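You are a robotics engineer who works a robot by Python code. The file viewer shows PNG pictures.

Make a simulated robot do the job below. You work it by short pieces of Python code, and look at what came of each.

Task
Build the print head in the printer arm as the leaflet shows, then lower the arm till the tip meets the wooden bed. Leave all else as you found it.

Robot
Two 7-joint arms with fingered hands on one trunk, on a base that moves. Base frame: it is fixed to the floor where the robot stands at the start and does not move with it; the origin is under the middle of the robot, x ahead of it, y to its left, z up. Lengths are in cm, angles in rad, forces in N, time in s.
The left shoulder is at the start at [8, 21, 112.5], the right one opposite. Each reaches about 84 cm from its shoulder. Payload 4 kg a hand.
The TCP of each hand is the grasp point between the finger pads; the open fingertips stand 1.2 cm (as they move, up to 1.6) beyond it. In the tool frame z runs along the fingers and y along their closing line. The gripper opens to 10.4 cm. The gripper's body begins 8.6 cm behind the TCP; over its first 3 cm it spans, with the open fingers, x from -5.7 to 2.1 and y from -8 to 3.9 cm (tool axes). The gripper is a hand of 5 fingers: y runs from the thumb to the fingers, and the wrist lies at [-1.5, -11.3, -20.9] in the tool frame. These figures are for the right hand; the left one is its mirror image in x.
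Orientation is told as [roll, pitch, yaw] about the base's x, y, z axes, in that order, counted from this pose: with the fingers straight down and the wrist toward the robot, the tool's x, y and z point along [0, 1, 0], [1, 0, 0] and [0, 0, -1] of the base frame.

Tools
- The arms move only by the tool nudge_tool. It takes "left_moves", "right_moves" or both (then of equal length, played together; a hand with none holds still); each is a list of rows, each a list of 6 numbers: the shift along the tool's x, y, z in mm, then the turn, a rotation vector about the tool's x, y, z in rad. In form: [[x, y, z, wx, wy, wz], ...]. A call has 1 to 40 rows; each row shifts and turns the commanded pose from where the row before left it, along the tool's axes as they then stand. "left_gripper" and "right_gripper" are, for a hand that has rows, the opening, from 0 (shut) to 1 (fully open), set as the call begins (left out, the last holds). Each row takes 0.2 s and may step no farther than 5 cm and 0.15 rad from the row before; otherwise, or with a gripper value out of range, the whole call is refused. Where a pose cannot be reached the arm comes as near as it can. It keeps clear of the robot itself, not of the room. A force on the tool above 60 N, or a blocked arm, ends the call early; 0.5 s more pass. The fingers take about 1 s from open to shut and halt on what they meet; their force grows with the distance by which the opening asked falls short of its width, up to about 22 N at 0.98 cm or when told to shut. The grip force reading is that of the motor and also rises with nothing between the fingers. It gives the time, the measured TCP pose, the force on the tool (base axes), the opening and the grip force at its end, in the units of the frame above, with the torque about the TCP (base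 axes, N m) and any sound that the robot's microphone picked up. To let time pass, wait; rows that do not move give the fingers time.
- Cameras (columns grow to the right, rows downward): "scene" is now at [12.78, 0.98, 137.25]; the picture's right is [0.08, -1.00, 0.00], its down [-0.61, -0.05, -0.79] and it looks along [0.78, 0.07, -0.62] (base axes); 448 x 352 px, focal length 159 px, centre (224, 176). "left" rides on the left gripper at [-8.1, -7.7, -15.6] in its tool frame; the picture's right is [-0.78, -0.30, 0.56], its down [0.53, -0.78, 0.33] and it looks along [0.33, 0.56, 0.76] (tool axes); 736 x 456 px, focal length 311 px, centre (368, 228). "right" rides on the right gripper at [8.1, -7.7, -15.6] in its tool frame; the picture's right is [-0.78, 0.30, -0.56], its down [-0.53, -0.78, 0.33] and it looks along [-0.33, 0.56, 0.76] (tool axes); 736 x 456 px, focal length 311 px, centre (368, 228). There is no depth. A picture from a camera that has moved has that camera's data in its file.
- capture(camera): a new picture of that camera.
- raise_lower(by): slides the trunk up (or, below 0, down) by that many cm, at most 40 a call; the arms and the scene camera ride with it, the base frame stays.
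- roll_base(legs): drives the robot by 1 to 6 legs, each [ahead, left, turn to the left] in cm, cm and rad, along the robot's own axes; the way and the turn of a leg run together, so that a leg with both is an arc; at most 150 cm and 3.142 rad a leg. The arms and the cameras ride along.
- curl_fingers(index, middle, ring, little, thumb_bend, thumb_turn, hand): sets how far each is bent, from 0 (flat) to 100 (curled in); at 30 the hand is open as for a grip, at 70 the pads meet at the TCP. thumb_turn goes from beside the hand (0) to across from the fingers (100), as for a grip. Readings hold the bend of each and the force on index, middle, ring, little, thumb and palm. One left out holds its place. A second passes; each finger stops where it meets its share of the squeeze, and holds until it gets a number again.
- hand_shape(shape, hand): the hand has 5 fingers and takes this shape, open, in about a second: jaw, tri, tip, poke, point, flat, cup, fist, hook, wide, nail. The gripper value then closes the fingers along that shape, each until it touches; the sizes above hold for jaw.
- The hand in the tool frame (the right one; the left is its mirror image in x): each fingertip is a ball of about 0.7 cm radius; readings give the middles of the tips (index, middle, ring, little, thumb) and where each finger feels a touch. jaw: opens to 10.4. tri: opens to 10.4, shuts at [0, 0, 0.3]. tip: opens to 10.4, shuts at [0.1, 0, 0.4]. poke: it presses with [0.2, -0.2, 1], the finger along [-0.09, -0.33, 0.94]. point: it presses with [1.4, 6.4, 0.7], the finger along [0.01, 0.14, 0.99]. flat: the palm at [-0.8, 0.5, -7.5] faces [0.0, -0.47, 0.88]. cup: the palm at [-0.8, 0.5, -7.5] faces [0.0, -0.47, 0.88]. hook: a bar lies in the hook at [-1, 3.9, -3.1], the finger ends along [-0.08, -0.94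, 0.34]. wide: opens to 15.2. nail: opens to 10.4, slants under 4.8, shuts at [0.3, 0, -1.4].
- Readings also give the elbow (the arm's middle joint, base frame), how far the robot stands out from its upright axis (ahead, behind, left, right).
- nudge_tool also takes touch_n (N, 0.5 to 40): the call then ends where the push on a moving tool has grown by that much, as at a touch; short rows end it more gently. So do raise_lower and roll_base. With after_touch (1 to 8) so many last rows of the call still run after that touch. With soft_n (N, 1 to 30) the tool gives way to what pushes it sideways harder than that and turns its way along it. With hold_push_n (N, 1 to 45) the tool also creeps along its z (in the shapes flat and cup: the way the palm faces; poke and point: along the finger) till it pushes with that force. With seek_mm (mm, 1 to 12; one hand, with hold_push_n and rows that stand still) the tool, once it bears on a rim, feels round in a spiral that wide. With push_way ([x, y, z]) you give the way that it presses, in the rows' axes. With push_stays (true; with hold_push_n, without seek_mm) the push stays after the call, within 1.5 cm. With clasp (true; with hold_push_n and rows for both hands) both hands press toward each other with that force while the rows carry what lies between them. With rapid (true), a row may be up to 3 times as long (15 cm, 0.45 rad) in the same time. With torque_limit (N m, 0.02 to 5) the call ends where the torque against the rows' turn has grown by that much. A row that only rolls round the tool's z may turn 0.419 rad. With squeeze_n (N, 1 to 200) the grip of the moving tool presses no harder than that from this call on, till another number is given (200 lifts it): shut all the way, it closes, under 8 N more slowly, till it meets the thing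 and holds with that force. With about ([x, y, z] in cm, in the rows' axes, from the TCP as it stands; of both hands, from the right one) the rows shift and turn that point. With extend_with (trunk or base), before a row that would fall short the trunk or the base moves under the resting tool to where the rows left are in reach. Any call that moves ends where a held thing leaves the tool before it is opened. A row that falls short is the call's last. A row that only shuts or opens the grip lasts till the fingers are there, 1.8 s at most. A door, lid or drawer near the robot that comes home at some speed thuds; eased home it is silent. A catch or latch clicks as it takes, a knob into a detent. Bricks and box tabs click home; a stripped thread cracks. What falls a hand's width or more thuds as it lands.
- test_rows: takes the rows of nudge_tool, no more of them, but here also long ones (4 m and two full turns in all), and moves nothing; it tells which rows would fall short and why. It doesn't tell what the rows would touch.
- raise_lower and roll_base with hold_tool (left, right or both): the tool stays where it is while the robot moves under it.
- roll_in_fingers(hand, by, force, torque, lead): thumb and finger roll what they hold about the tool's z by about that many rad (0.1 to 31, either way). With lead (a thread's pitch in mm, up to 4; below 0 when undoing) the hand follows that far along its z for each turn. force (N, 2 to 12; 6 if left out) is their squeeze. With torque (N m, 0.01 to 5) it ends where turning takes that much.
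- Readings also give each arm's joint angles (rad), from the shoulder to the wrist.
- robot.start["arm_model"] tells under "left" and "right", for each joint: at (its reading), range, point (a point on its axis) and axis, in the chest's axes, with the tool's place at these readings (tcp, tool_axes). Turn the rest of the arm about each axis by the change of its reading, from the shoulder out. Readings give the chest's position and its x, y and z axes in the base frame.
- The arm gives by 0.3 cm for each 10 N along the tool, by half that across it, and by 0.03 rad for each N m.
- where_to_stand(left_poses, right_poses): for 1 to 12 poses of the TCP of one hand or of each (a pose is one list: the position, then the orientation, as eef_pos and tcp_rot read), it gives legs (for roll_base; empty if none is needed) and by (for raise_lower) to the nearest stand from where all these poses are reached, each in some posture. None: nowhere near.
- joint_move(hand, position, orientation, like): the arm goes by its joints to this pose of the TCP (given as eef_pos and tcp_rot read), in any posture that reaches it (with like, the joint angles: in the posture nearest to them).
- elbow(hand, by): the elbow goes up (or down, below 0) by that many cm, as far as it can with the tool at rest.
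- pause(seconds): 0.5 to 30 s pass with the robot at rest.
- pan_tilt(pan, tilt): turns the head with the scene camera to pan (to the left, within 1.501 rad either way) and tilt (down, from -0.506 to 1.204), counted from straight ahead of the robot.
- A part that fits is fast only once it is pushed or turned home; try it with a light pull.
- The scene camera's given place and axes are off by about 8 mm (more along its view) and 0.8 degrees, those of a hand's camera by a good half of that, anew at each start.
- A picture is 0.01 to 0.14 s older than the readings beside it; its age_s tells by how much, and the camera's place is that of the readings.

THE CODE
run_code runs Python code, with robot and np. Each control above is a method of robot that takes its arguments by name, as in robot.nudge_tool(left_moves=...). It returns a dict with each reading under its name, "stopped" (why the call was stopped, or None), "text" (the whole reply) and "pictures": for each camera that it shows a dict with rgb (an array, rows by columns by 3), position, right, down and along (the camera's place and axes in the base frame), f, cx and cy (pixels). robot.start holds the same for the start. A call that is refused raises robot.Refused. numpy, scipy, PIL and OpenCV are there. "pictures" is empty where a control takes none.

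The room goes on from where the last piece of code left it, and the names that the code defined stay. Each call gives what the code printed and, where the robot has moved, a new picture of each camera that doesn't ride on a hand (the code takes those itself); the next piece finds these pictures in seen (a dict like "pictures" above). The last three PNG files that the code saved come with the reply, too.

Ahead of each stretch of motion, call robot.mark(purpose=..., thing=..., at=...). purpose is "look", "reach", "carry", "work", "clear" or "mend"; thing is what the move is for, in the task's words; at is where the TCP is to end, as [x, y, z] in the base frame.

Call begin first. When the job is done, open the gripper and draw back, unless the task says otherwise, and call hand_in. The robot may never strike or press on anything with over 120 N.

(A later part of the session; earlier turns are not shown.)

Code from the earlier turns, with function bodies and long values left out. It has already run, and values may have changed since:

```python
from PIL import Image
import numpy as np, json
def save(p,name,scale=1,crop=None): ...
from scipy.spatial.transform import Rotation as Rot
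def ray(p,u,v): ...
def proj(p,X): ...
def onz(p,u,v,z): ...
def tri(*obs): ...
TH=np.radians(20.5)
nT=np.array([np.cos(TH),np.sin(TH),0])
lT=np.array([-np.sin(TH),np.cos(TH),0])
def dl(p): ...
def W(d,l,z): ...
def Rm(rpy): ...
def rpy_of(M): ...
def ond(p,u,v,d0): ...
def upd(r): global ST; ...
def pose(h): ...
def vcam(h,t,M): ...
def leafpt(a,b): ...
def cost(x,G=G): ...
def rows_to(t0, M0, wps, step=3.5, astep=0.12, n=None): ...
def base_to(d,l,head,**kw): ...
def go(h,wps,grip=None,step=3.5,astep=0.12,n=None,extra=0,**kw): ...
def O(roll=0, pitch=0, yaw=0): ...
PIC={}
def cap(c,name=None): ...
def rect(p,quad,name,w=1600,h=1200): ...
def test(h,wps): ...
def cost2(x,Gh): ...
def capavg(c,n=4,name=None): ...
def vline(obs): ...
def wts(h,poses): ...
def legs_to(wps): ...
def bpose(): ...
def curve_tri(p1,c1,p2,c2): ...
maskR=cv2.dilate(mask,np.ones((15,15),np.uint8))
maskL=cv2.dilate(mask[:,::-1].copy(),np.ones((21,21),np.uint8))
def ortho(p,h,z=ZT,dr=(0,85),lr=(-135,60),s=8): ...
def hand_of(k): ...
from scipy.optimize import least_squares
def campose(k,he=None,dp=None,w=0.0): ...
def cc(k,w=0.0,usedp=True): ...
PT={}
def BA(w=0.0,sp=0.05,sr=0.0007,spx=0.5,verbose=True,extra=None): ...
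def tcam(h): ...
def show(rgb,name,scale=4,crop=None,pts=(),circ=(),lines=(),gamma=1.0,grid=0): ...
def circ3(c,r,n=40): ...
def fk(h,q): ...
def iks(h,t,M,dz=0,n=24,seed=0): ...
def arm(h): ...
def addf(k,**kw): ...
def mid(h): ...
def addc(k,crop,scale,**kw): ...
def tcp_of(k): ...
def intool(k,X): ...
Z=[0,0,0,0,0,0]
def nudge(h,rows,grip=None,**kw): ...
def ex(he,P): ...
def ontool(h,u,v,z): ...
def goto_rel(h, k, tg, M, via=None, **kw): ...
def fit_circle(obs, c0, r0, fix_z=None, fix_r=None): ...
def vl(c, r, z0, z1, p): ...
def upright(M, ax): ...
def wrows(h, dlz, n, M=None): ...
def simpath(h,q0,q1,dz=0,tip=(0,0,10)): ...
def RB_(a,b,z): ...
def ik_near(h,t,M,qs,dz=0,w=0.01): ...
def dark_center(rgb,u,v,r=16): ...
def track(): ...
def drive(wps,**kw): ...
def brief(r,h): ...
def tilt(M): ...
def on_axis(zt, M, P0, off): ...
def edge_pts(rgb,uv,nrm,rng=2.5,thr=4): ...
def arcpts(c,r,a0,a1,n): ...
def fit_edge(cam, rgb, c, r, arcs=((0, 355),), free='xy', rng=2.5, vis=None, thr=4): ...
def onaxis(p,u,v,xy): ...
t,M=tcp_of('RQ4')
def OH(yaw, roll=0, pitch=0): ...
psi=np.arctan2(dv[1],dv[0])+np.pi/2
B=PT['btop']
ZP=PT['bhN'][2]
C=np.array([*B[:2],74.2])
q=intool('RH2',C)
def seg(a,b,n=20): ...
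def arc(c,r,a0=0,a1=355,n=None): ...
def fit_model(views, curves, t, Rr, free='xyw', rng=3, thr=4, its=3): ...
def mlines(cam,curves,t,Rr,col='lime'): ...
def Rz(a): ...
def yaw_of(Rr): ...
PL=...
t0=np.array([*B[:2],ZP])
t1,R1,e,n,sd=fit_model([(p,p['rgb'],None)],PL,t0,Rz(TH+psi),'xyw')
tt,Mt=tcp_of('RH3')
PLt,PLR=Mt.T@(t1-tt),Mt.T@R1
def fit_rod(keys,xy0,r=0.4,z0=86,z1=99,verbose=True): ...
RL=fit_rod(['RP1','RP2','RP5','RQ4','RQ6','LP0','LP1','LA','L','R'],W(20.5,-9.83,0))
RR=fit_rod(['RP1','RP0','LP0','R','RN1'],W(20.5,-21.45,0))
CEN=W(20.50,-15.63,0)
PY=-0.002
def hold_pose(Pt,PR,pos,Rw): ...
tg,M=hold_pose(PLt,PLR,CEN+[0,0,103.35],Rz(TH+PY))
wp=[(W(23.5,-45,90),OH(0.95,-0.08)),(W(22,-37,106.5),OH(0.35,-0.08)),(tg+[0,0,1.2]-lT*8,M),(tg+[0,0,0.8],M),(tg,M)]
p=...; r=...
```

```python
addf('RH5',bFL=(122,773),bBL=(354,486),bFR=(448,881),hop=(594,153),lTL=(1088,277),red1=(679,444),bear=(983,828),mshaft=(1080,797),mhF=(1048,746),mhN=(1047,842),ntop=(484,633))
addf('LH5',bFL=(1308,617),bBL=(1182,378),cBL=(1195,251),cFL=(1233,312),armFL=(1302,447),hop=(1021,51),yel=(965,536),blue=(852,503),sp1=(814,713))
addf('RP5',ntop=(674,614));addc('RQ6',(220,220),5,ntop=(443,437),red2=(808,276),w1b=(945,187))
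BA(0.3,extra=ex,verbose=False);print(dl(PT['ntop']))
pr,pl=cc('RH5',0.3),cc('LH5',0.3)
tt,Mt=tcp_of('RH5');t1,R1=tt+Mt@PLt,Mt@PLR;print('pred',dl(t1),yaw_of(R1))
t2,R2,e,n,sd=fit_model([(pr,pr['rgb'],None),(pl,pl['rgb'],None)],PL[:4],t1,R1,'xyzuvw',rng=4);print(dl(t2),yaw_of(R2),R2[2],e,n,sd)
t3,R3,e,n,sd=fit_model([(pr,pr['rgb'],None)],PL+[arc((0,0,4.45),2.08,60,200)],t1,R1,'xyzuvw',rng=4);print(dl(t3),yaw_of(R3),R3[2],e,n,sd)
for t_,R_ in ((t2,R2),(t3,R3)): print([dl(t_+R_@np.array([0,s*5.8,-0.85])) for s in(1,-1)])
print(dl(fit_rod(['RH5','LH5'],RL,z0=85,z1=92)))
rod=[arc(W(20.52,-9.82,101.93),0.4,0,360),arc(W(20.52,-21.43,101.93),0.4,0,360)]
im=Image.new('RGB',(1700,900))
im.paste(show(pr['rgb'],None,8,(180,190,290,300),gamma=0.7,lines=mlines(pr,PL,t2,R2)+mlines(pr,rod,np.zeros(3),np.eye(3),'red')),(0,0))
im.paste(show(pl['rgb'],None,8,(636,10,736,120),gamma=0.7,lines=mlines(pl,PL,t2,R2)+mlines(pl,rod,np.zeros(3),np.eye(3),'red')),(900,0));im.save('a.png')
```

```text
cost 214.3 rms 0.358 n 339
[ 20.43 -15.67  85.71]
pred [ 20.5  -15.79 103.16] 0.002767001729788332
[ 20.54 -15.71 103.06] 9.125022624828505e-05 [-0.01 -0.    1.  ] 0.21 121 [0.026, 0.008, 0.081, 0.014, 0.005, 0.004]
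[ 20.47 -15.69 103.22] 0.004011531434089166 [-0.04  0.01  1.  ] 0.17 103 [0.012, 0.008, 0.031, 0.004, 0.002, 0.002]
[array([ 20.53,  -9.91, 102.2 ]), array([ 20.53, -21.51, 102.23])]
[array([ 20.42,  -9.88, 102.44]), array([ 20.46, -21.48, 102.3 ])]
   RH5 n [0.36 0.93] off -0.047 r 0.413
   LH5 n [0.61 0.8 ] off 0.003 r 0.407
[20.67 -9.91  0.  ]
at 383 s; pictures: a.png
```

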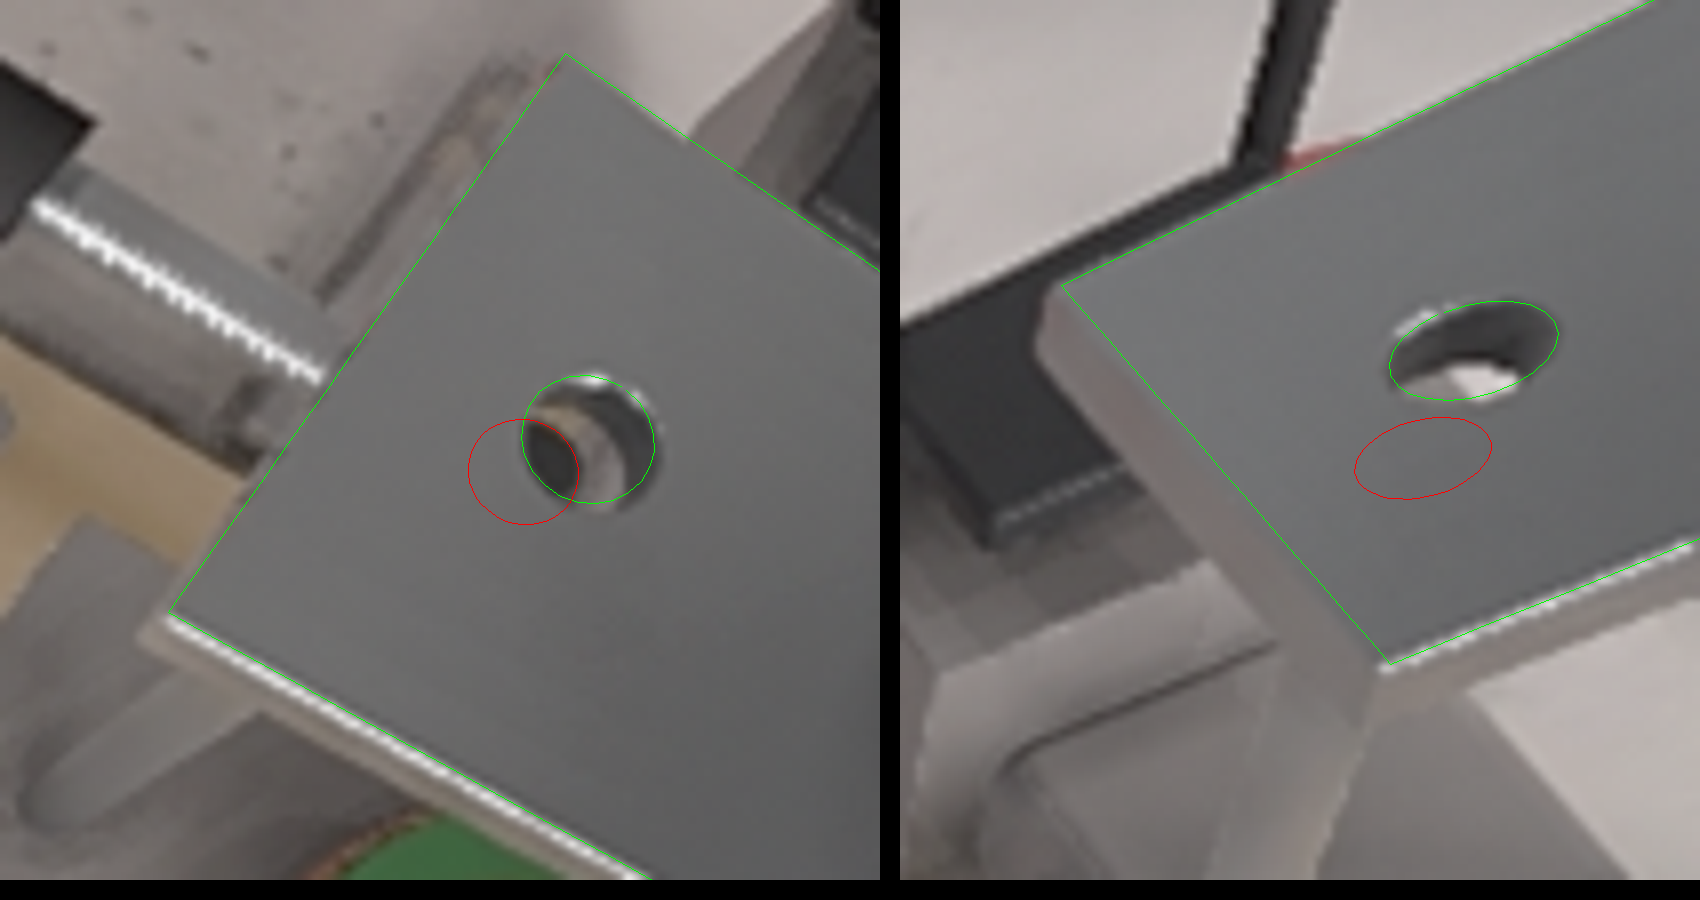

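```python
r=nudge('right',wrows('right',[0.01,0.08,-0.1],1)+wrows('right',[0,0,-1.6],5)+wrows('right',[0,0,-14],20)+wrows('right',[0,0,-1.4],6),touch_n=5);arm('right')
p=capavg('right',2,'RH6');save(p,'r.png',2)
```

```text
right stop: stopped in row 9 (right hand): the force on the tool changed by as muc | dlz [ 20.6  -15.57 104.11] rot [-0.087, 0.001, -0.001] F [0.8, 1.1, -2.8] M [0.02, -0.04, -0.02] open 3.09 grip 15.1 t 385.5
   right_touch : [[0.8, 1.76, 0.48], [-0.66, 1.65, 0.43], None, None, [-0.01, -2.27, 0.36]]
  q [-0.766, 0.702, 0.414, 1.792, -0.7, -1.806, 0.19] elbow [ -8.81 -21.97 101.46] chest z 125.63 tips [[0.94, 2.15, 0.33], [-0.77, 2.16, 0.36], [-2.54, -0.38, -6.55], [-3.65, -0.6, -7.16], [-0.02, -2.74, 0.26]] ff [7.9, 8.2, 0.0, 0.1, 14.3, 0.1]
at 386 s; pictures: scene, r.png
```

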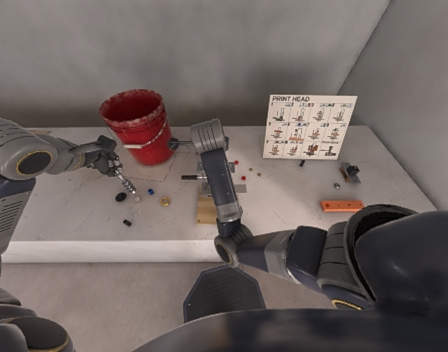

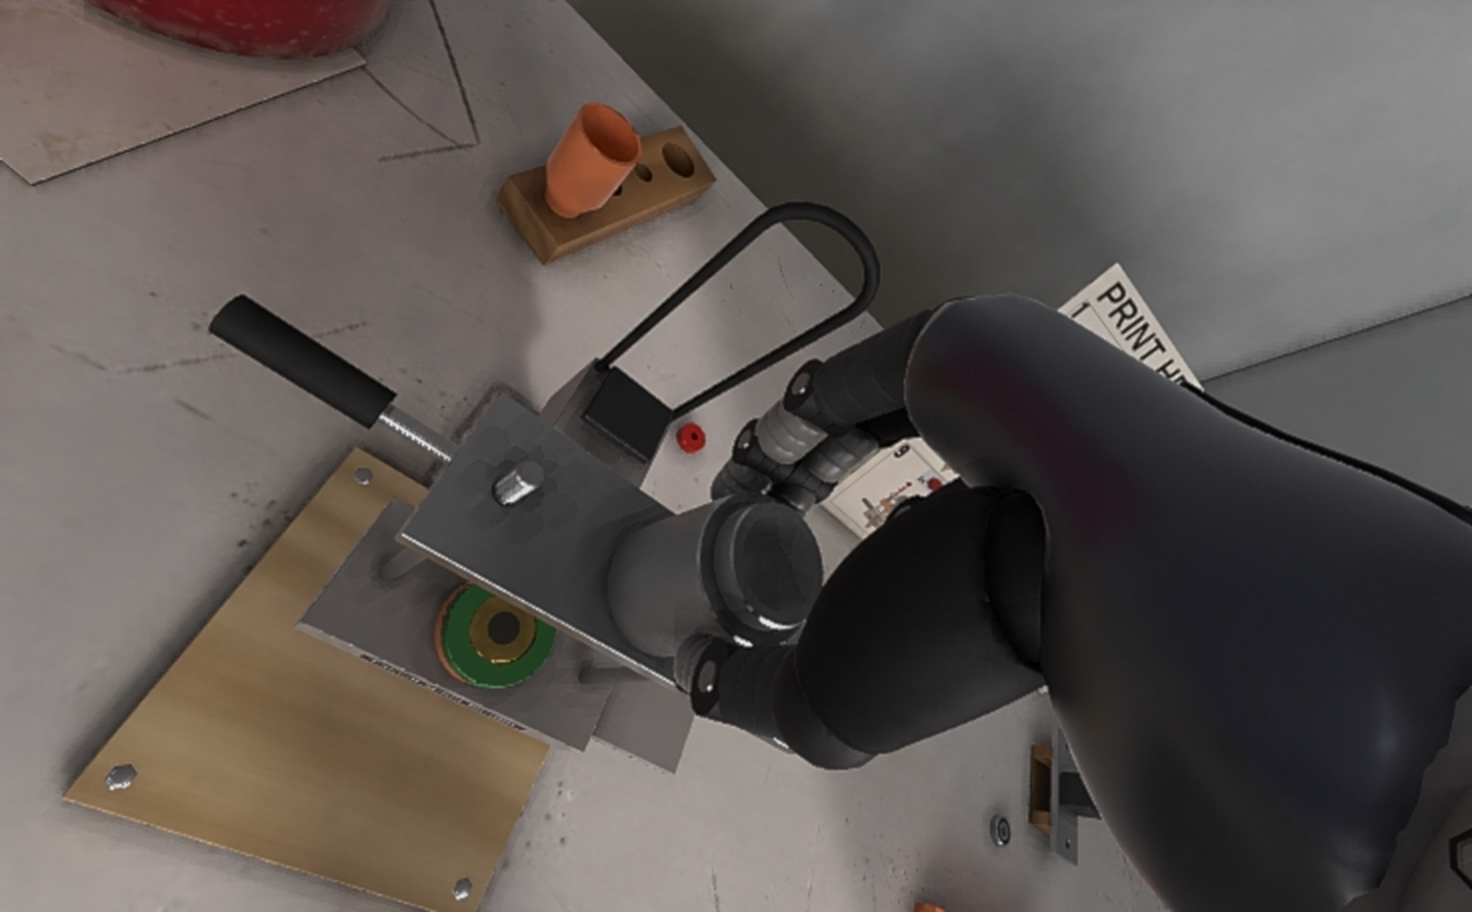

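```python
r=nudge('right',wrows('right',[0.03,0,-12.6],20)+wrows('right',[0,0,-1.8],8),touch_n=8);arm('right')
p=capavg('right',2,'RH7');save(p,'r.png',2)
```

```text
right stop: stopped in row 28 (right hand): the force on the tool changed by as mu | dlz [ 20.64 -15.65  90.3 ] rot [-0.084, -0.001, 0.001] F [2.1, 0.0, 0.1] M [0.02, -0.01, 0.04] open 3.11 grip 14.7 t 392.8
   right_touch : [[0.78, 1.73, 0.41], [-0.79, 1.68, 0.36], None, None, [0.09, -2.33, 0.37]]
  q [-0.81, 0.372, 0.461, 1.669, -0.56, -1.463, 0.45] elbow [-14.04 -29.08  97.41] chest z 125.64 tips [[0.94, 2.15, 0.33], [-0.82, 2.07, 0.37], [-2.54, -0.38, -6.55], [-3.65, -0.6, -7.16], [-0.02, -2.74, 0.26]] ff [8.4, 8.2, 0.1, 0.1, 14.8, 0.0]
at 393 s; pictures: scene, r.png
```

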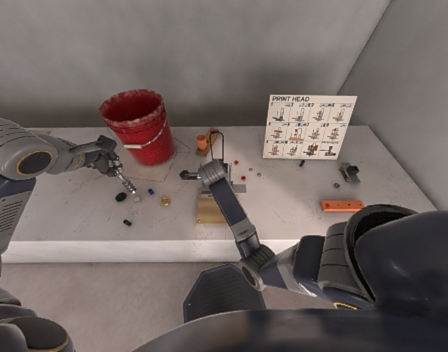

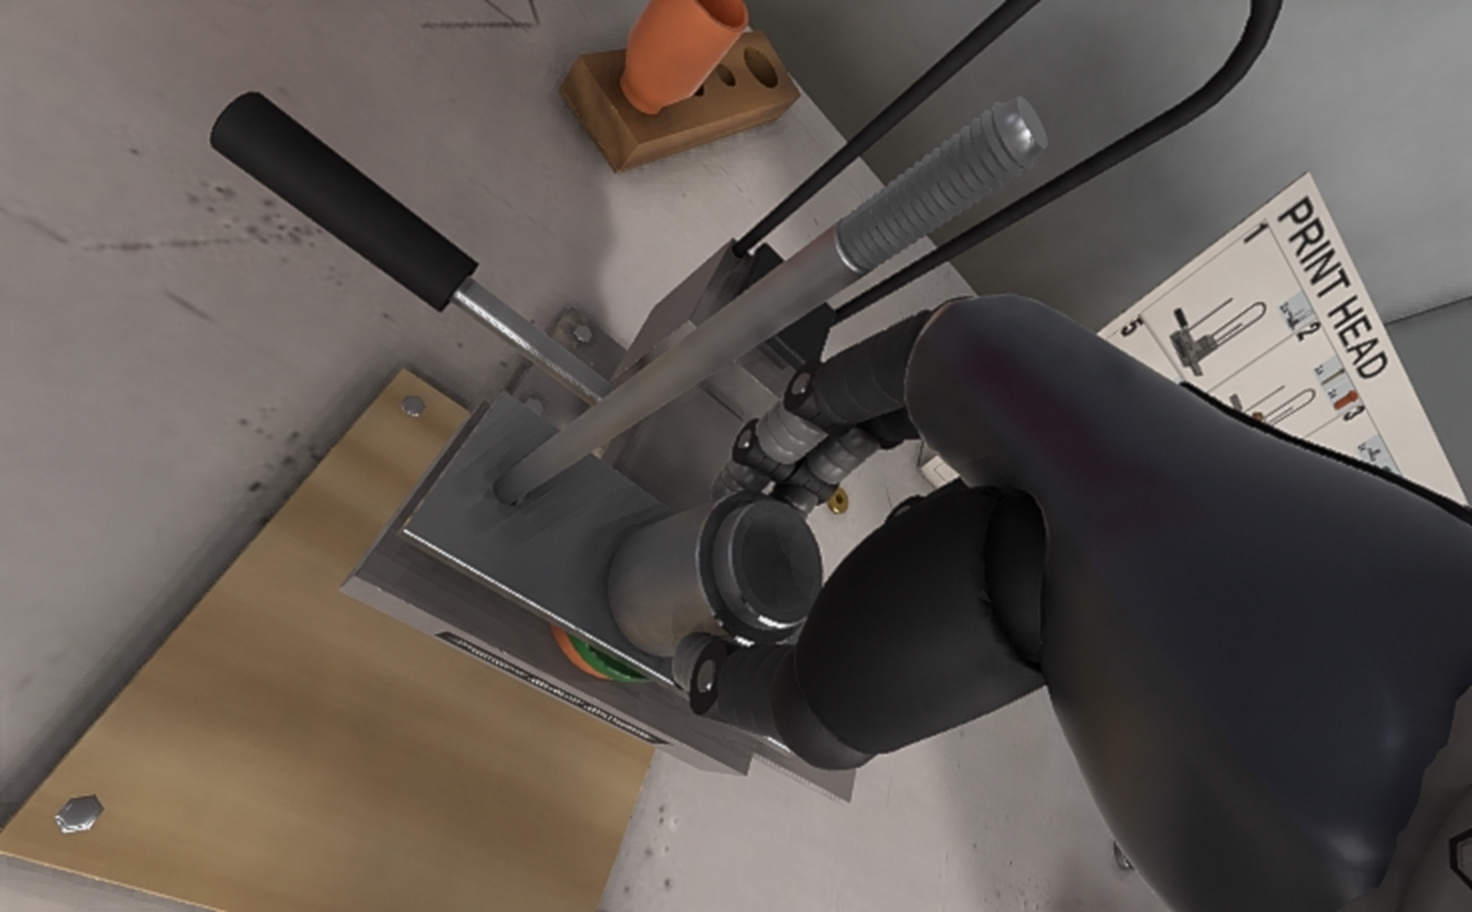

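```python
robot.mark(purpose='clear',thing='grey barrel plate',at=list(W(20.6,-15,105)))
r=nudge('right',[Z,Z],grip=0.55)
M0=pose('right')[1]
r=go('right',[(W(20.65,-15.4,93.5),M0),(W(20.65,-15.1,98),M0)],step=3)
p=capavg('right',3,'RH8');save(p,'r.png',2)
OC,OS_,OE=PT['oC'],PT['oS'],PT['oE'];print(dl(OC),dl(OS_),dl(OE),dl(PT['oM']))
for dz in (0,8):
    print(dz)
    for m,q,e in iks('right',W(16.5,-82.9,72),OH(-np.pi,-0.25),dz,16)[:5]: print('  ',round(m,2),q,e)
```

```text
right stop:  | dlz [ 20.7  -15.76  90.29] rot [-0.086, 0.001, -0.002] F [0.8, 0.0, 0.6] M [0.01, -0.01, -0.05] open 5.77 grip 0.1 t 394.5
   right_mean force : [0.41, 0.05, 0.43]
right stop:  | dlz [ 20.38 -14.94  98.06] rot [-0.086, -0.001, -0.002] F [-0.5, -0.4, 0.1] M [0.02, 0.01, -0.02] open 5.77 grip 0.0 t 395.7
[ 16.51 -84.17  72.71] [ 16.4  -72.76  72.77] [ 16.47 -89.97  72.67] [ 16.54 -78.33  72.73]
0
8
at 396 s; pictures: scene, r.png
```

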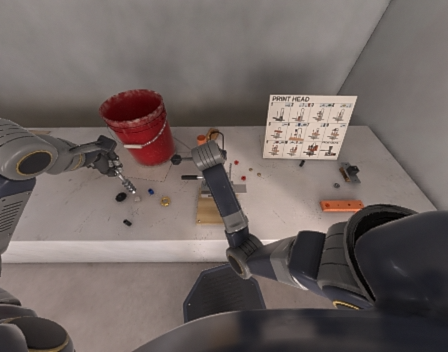

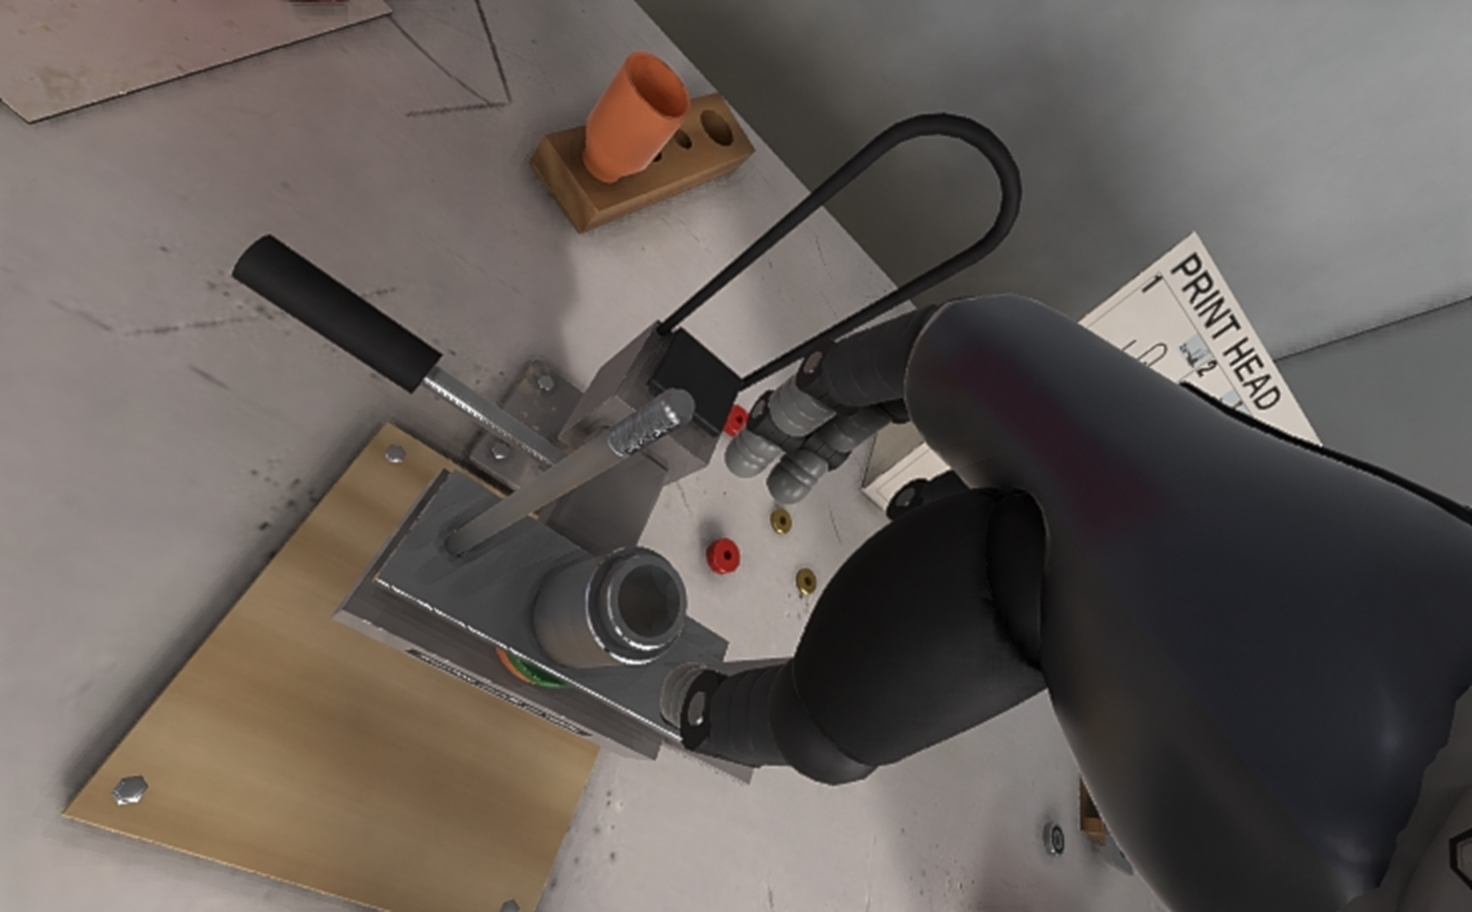

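```python
addf('RH8',bFL=(129,790),bBL=(396,453),cBL=(545,383),cFL=(500,451),armFL=(333,617),hop=(659,85),lTL=(1195,232),red2=(727,555),w1b=(783,521),w2b=(808,581),bear=(1056,839),red1=(739,419))
BA(0.3,extra=ex,verbose=False)
p=cc('RH8',0.3)
t2,R2,e,n,sd=fit_model([(p,p['rgb'],None)],PL+[arc((0,0,4.45),2.08,60,200)],CEN+[0,0,86.6],Rz(TH),'xyz',rng=4);print(dl(t2),e,n,sd)
bc,br,e,n,E=fit_edge(p,p['rgb'],t2+[0,0,5.35],1.25,free='xyr');print(dl(bc),br,e)
r=go('right',[(W(20.6,-15.2,104),M0),(W(19,-28,104.5),OH(-0.1,-0.08)),(W(14,-50,98),OH(-0.6,-0.1))],step=4)
p=capavg('left',3,'LV0');c=tcam('left')
top=ontool('left',693/2,557/2,-0.8);print(top)
def aug_lines(c,top,ax,Lg=10.5):
    ax=ax/np.linalg.norm(ax);Rr=Rot.align_vectors([ax],[[0,0,1]])[0].as_matrix()
    cur=[arc((0,0,0),0.5,0,360),arc((0,0,5.0),0.5,0,360),arc((0,0,5.4),1.1,0,360),arc((0,0,Lg-0.5),1.1,0,360),arc((0,0,Lg),0.6,0,360)]
    return mlines(c,cur,top,Rr)
show(p['rgb'],'a.png',10,(325,245,460,345),gamma=0.7)
show(p['rgb'],'b.png',10,(325,245,460,345),gamma=0.7,lines=aug_lines(c,top,np.array([0,0,1.])))
show(PIC['LU3']['rgb'],'c.png',10,(325,245,460,345),gamma=0.7)
```

```text
cost 221.7 rms 0.357 n 351
[ 20.52 -15.56  86.75] 0.23 82 [0.014, 0.009, 0.045]
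[ 20.48 -15.73  92.1 ] 1.2717230463977802 0.11142849211873737
right stop:  | dlz [ 14.29 -50.34  97.77] rot [-0.096, 0.0, -0.601] F [-0.3, 0.5, 0.6] M [-0.04, -0.02, 0.0] open 5.77 grip 0.0 t 398.5
[ 0.22  0.62 -0.8 ]
at 398 s; pictures: scene, a.png, b.png, c.png
```

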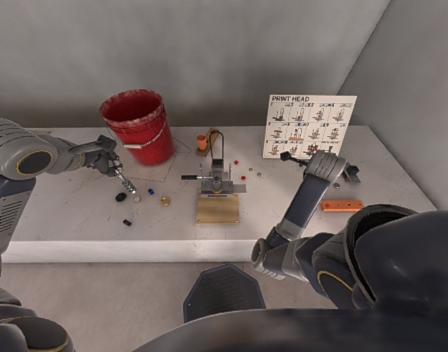

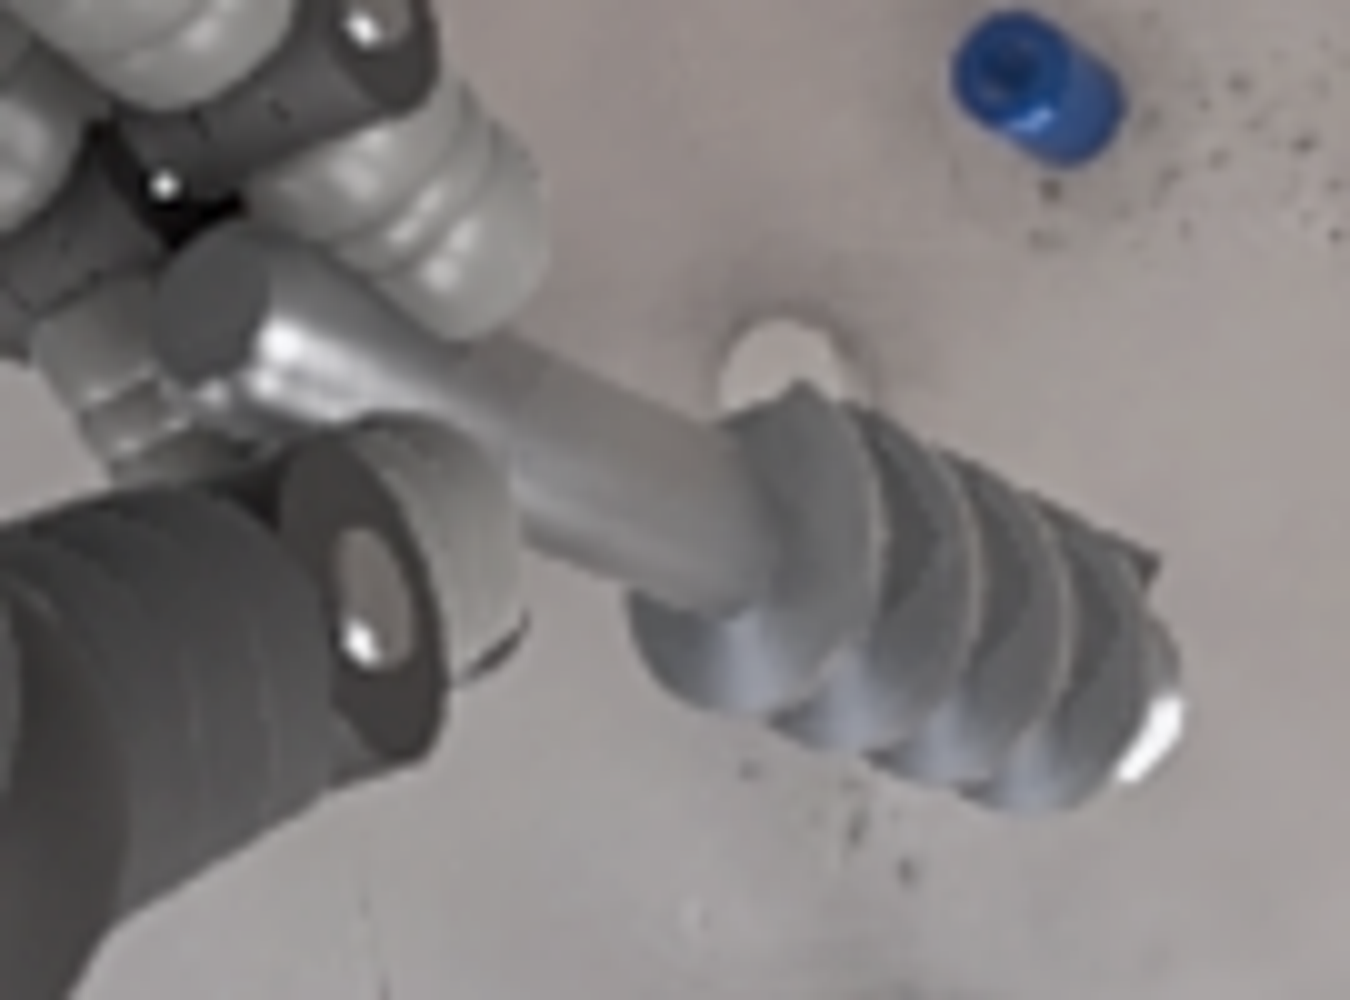

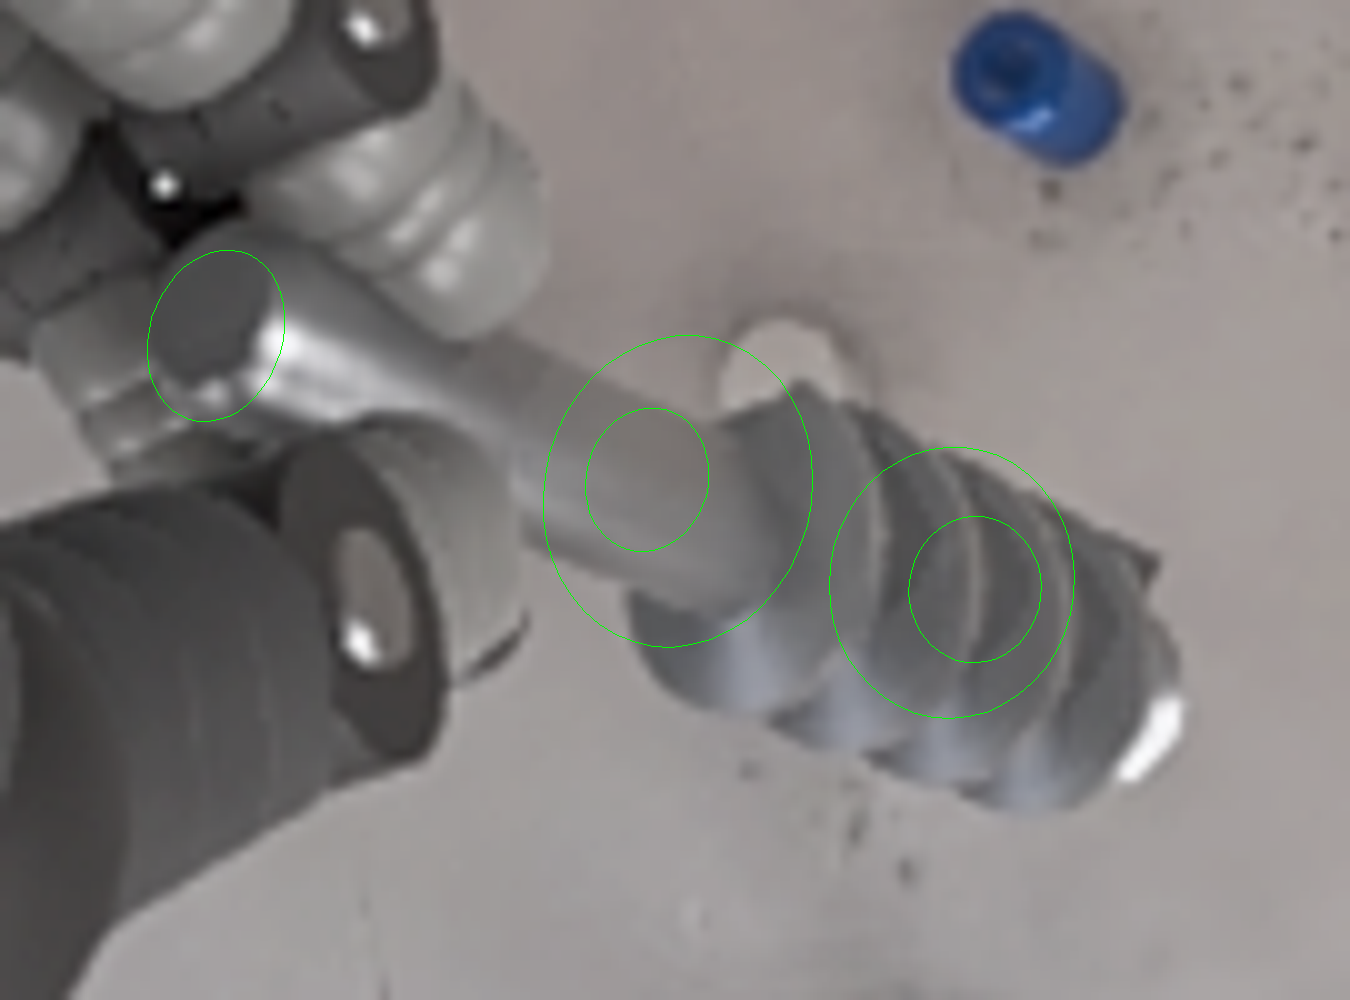

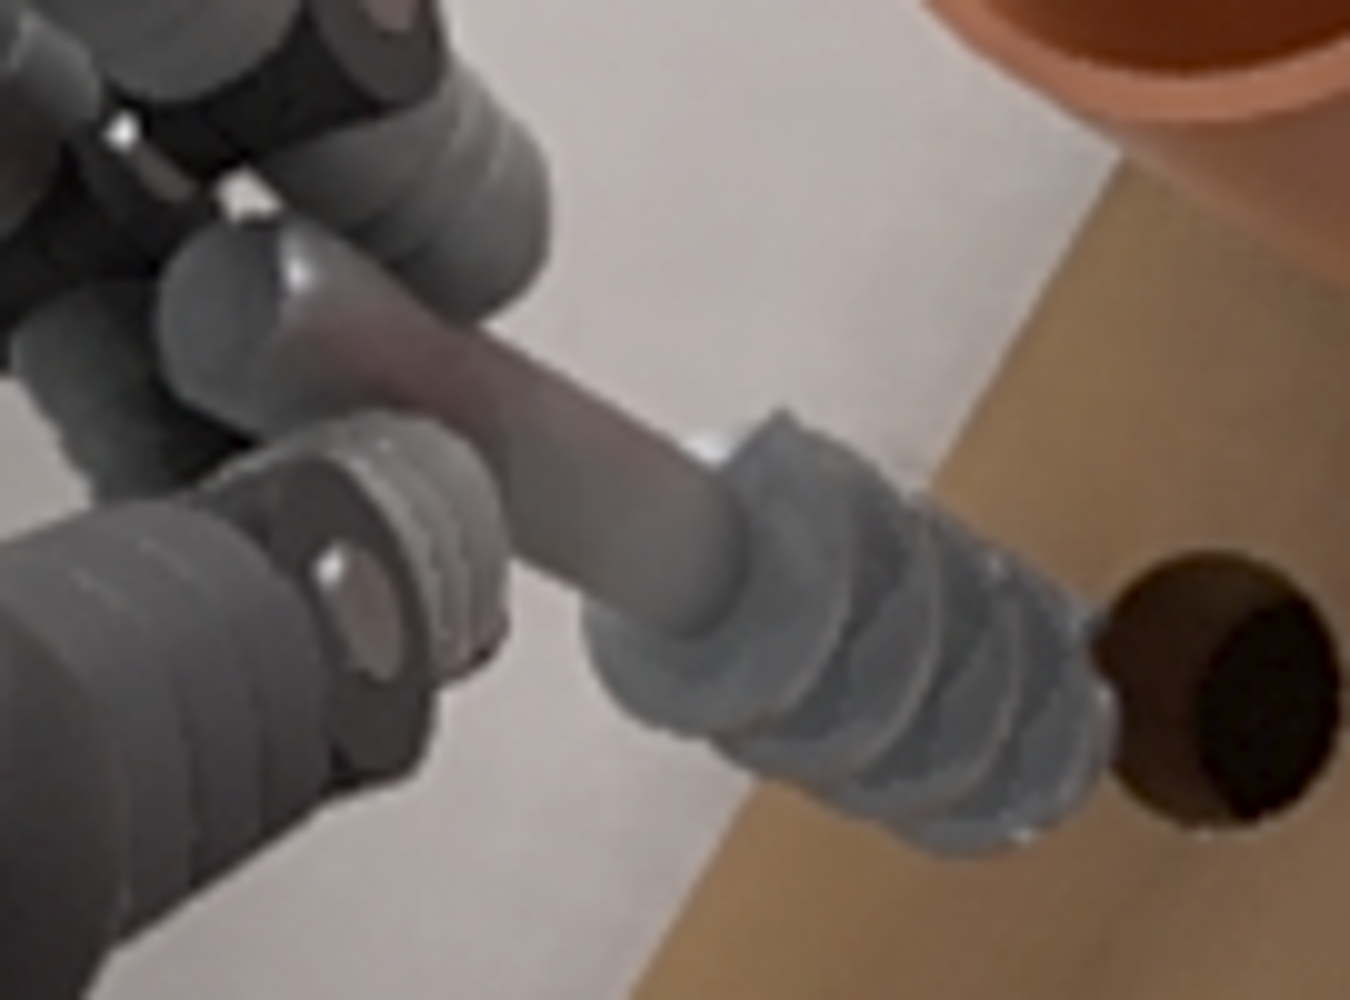

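```python
print(pose('left'))
print(dl(pose('left')[0]))
p=capavg('left',4,'LA10'); 
show(PIC['LA10']['rgb'],'a.png',2)
s=capavg('scene',3,'S_A10'); show(PIC['S_A10']['rgb'],'b.png',3)
```

```text
(array([ 49.25,  31.8 , 112.08]), array([[-0.56,  0.83,  0.  ],
       [ 0.83,  0.56, -0.  ],
       [-0.  ,  0.  , -1.  ]]))
[  9.07  12.54 112.08]
at 398 s; pictures: a.png, b.png
```

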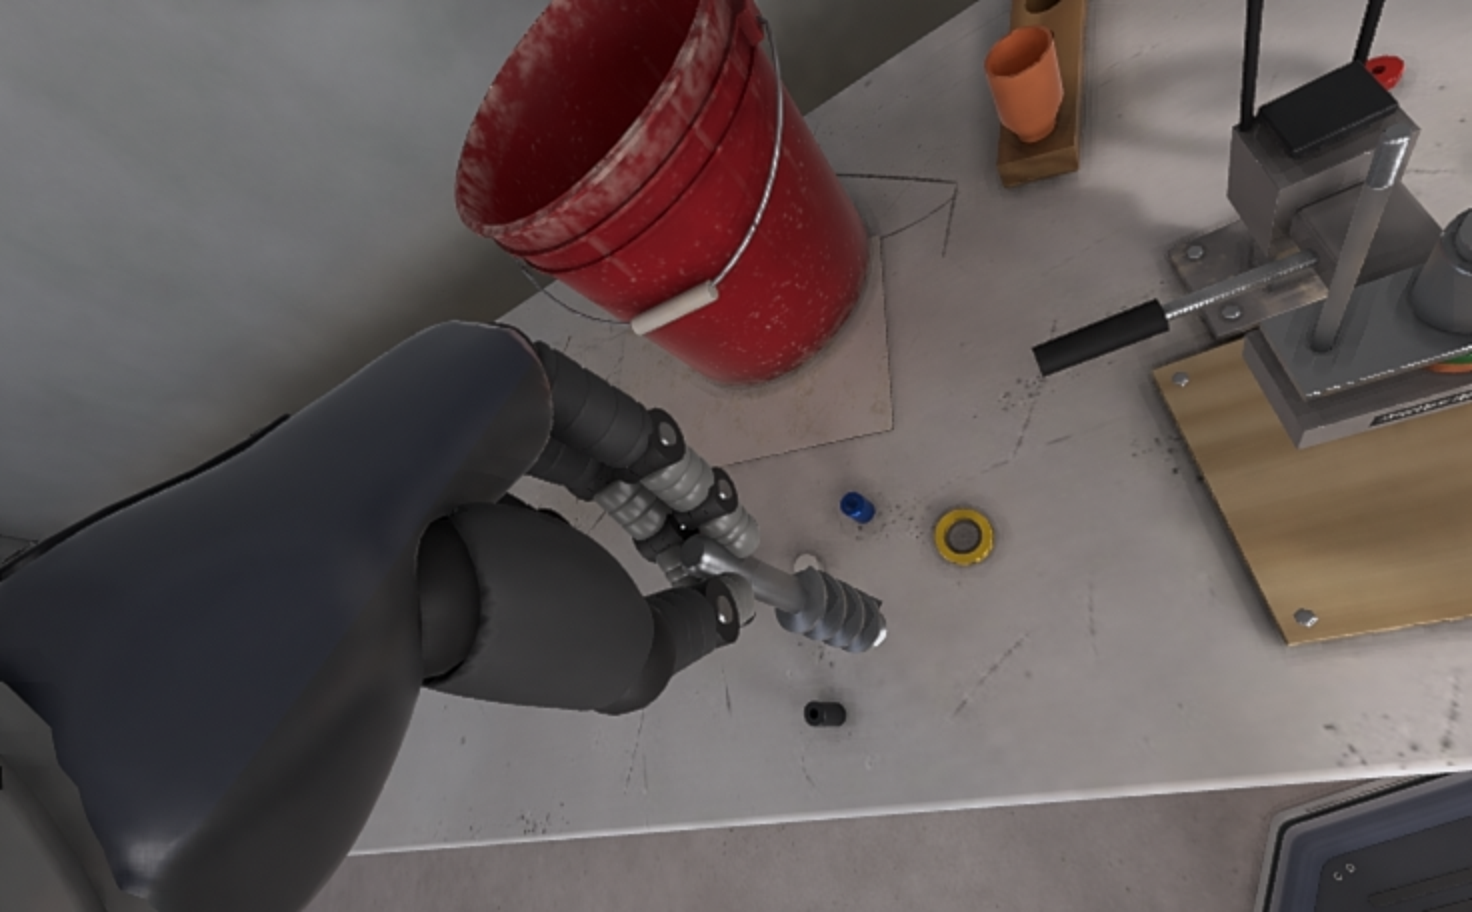

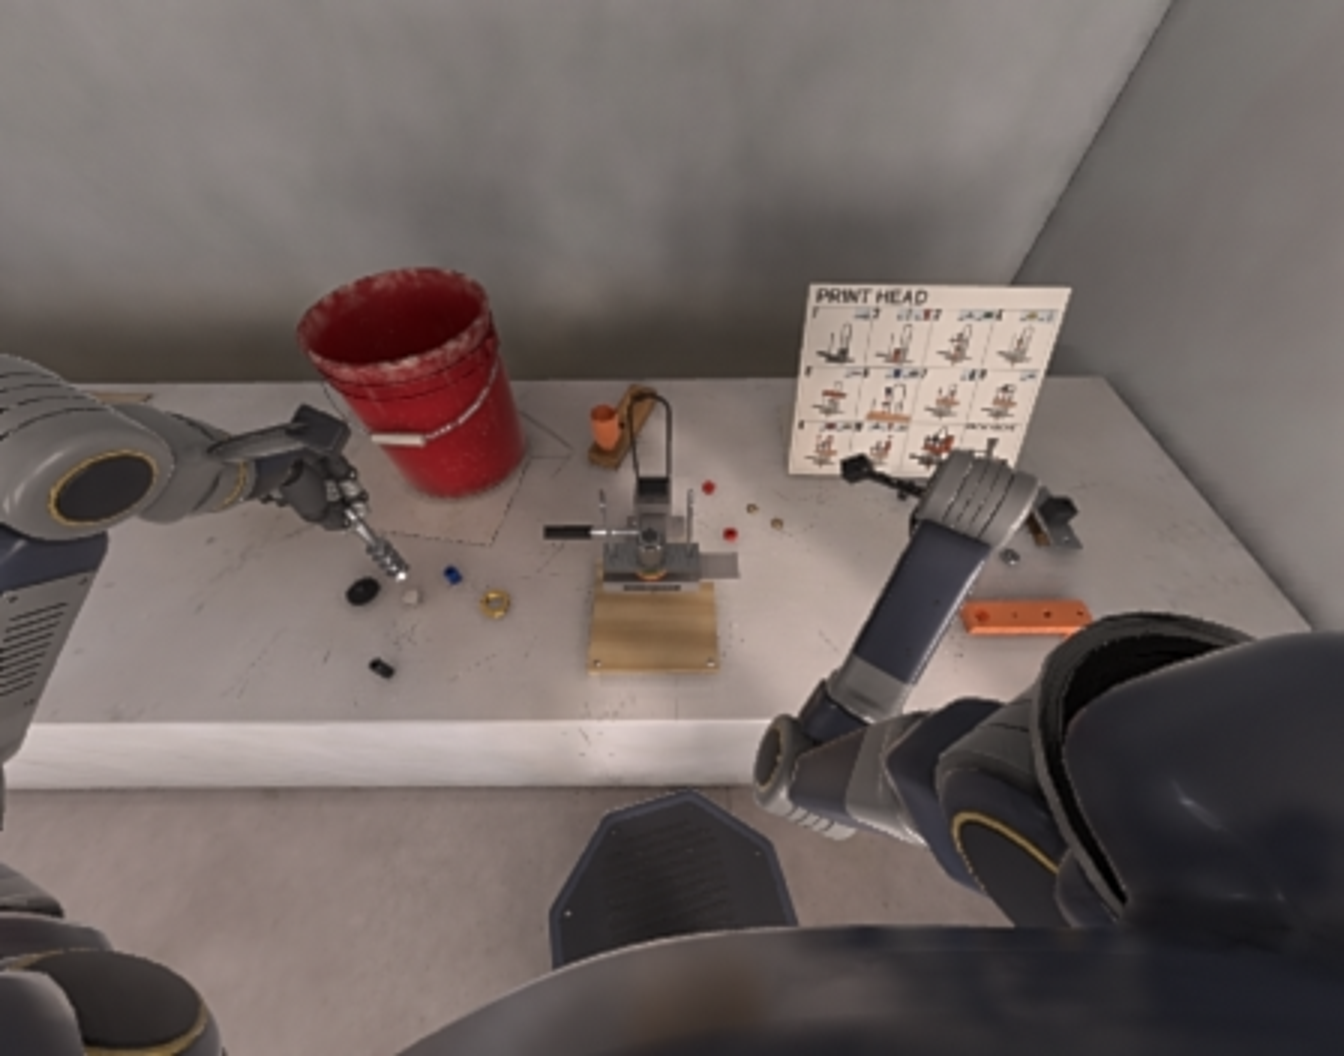

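```python
show(PIC['LA10']['rgb'],'a.png',10,crop=(330,255,460,340),gamma=0.8)
show(PIC['S_A10']['rgb'],'b.png',20,crop=(100,155,150,200),gamma=0.8)
```

```text
at 398 s; pictures: a.png, b.png
```

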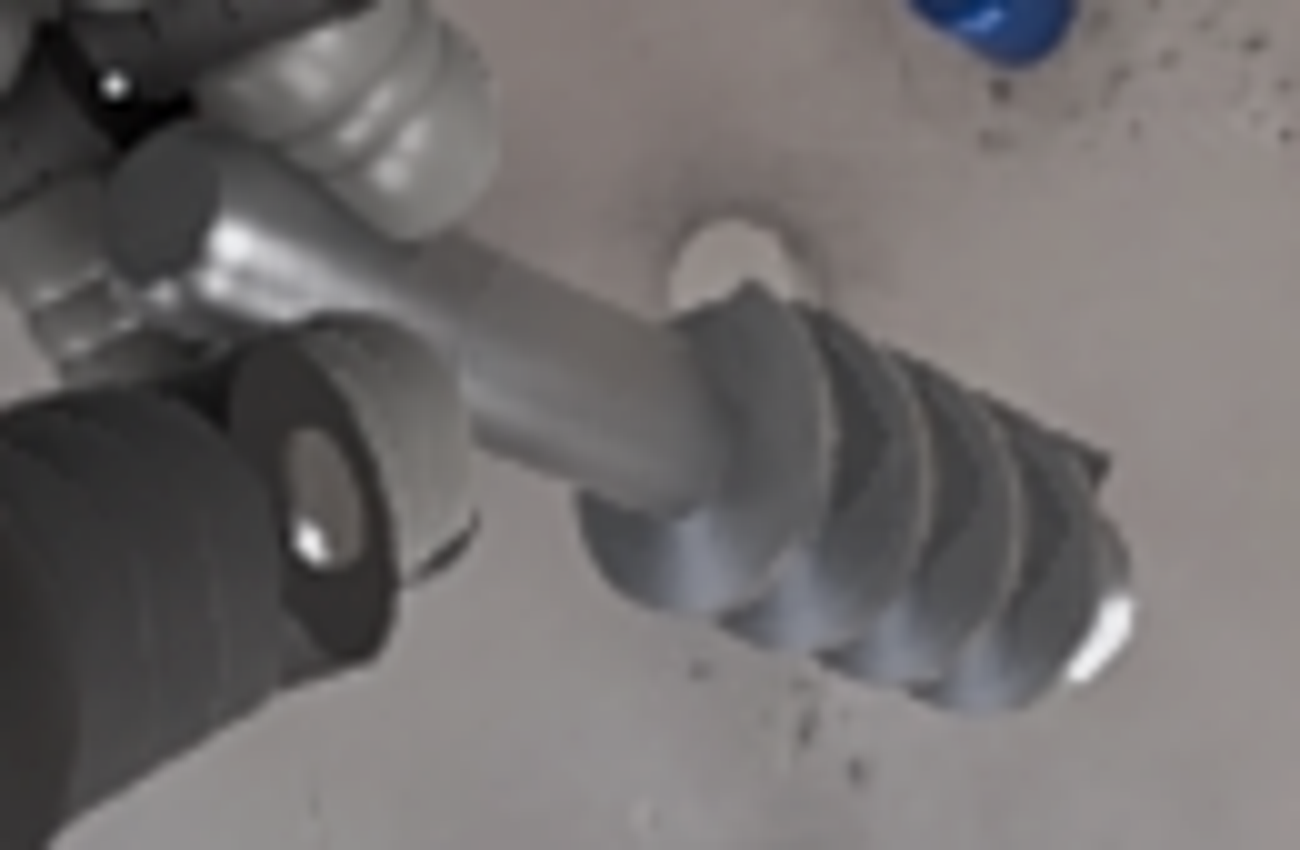

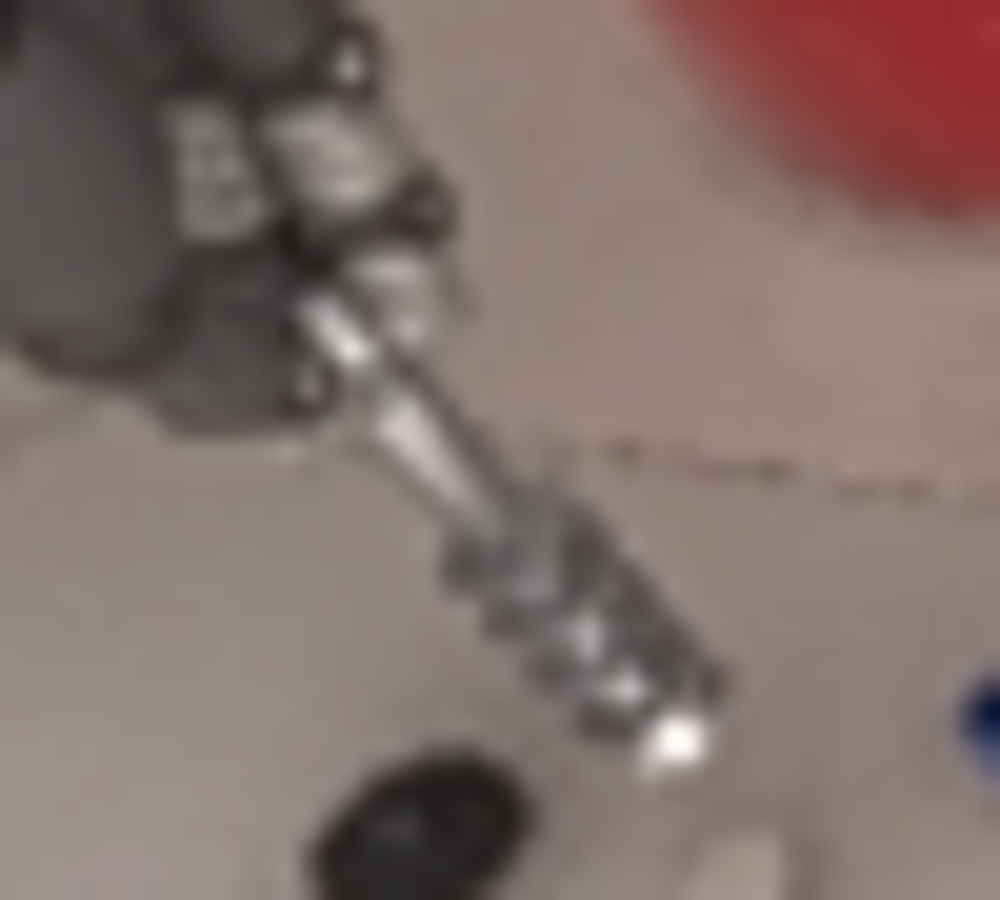

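```python
print([k for k in PIC if k[0]=='S'][-6:])
ex_=ex if 'ex' in globals() else None
pL=cc('LA10',0.3); pS=cc('S_A10',0.3)
t,M=tcp_of('LA10')
print(dl(t), dl(pS['position']), dl(pL['position']))
tc=tcam('left')
# candidates along the ray for the lower end
top=ontool('left',346.5,275.7,-0.9); print('top',top)
for z in (8.5,9,9.5,10,10.5,11,11.5):
    X=ontool('left',437.5,317.5,z); print(z,X.round(2),round(np.linalg.norm(X-top),2), proj(pS,t+M@X).round(1))
print('top in scene',proj(pS,t+M@top))
# check the scene camera's bias on known points
for n in ('yel','blue','sp1','white'): print(n,proj(pS,PT[n]).round(1))
show(PIC['S_A10']['rgb'],'b.png',12,crop=(100,150,180,230),gamma=0.8,pts=[tuple(proj(pS,PT[n])) for n in ('yel','blue','sp1','white')]+[tuple(proj(pS,t+M@top))])
```

```text
['SE', 'SF', 'SG', 'SH', 'SP1', 'S_A10']
Traceback (most recent call last):
  File "code106", line 3, in <module>
    pL=cc('LA10',0.3); pS=cc('S_A10',0.3)
                          ~~^^^^^^^^^^^^^
  File "code33", line 63, in cc
    c,A=campose(k,dp=DP.get(k) if usedp else None,w=w);p=PIC[k]
        ~~~~~~~^^^^^^^^^^^^^^^^^^^^^^^^^^^^^^^^^^^^^^^
  File "code33", line 58, in campose
    t,M=p['tcp'];c=c*(1-w)+w*(t+M@CAM[h]['t']);A=Rot.from_rotvec(w*Rot.from_matrix(M@CAM[h]['R']@A.T).as_rotvec()).as_matrix()@A
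        ~^^^^^^^
KeyError: 'tcp'
at 398 s; pictures: none, as the robot has not moved
```

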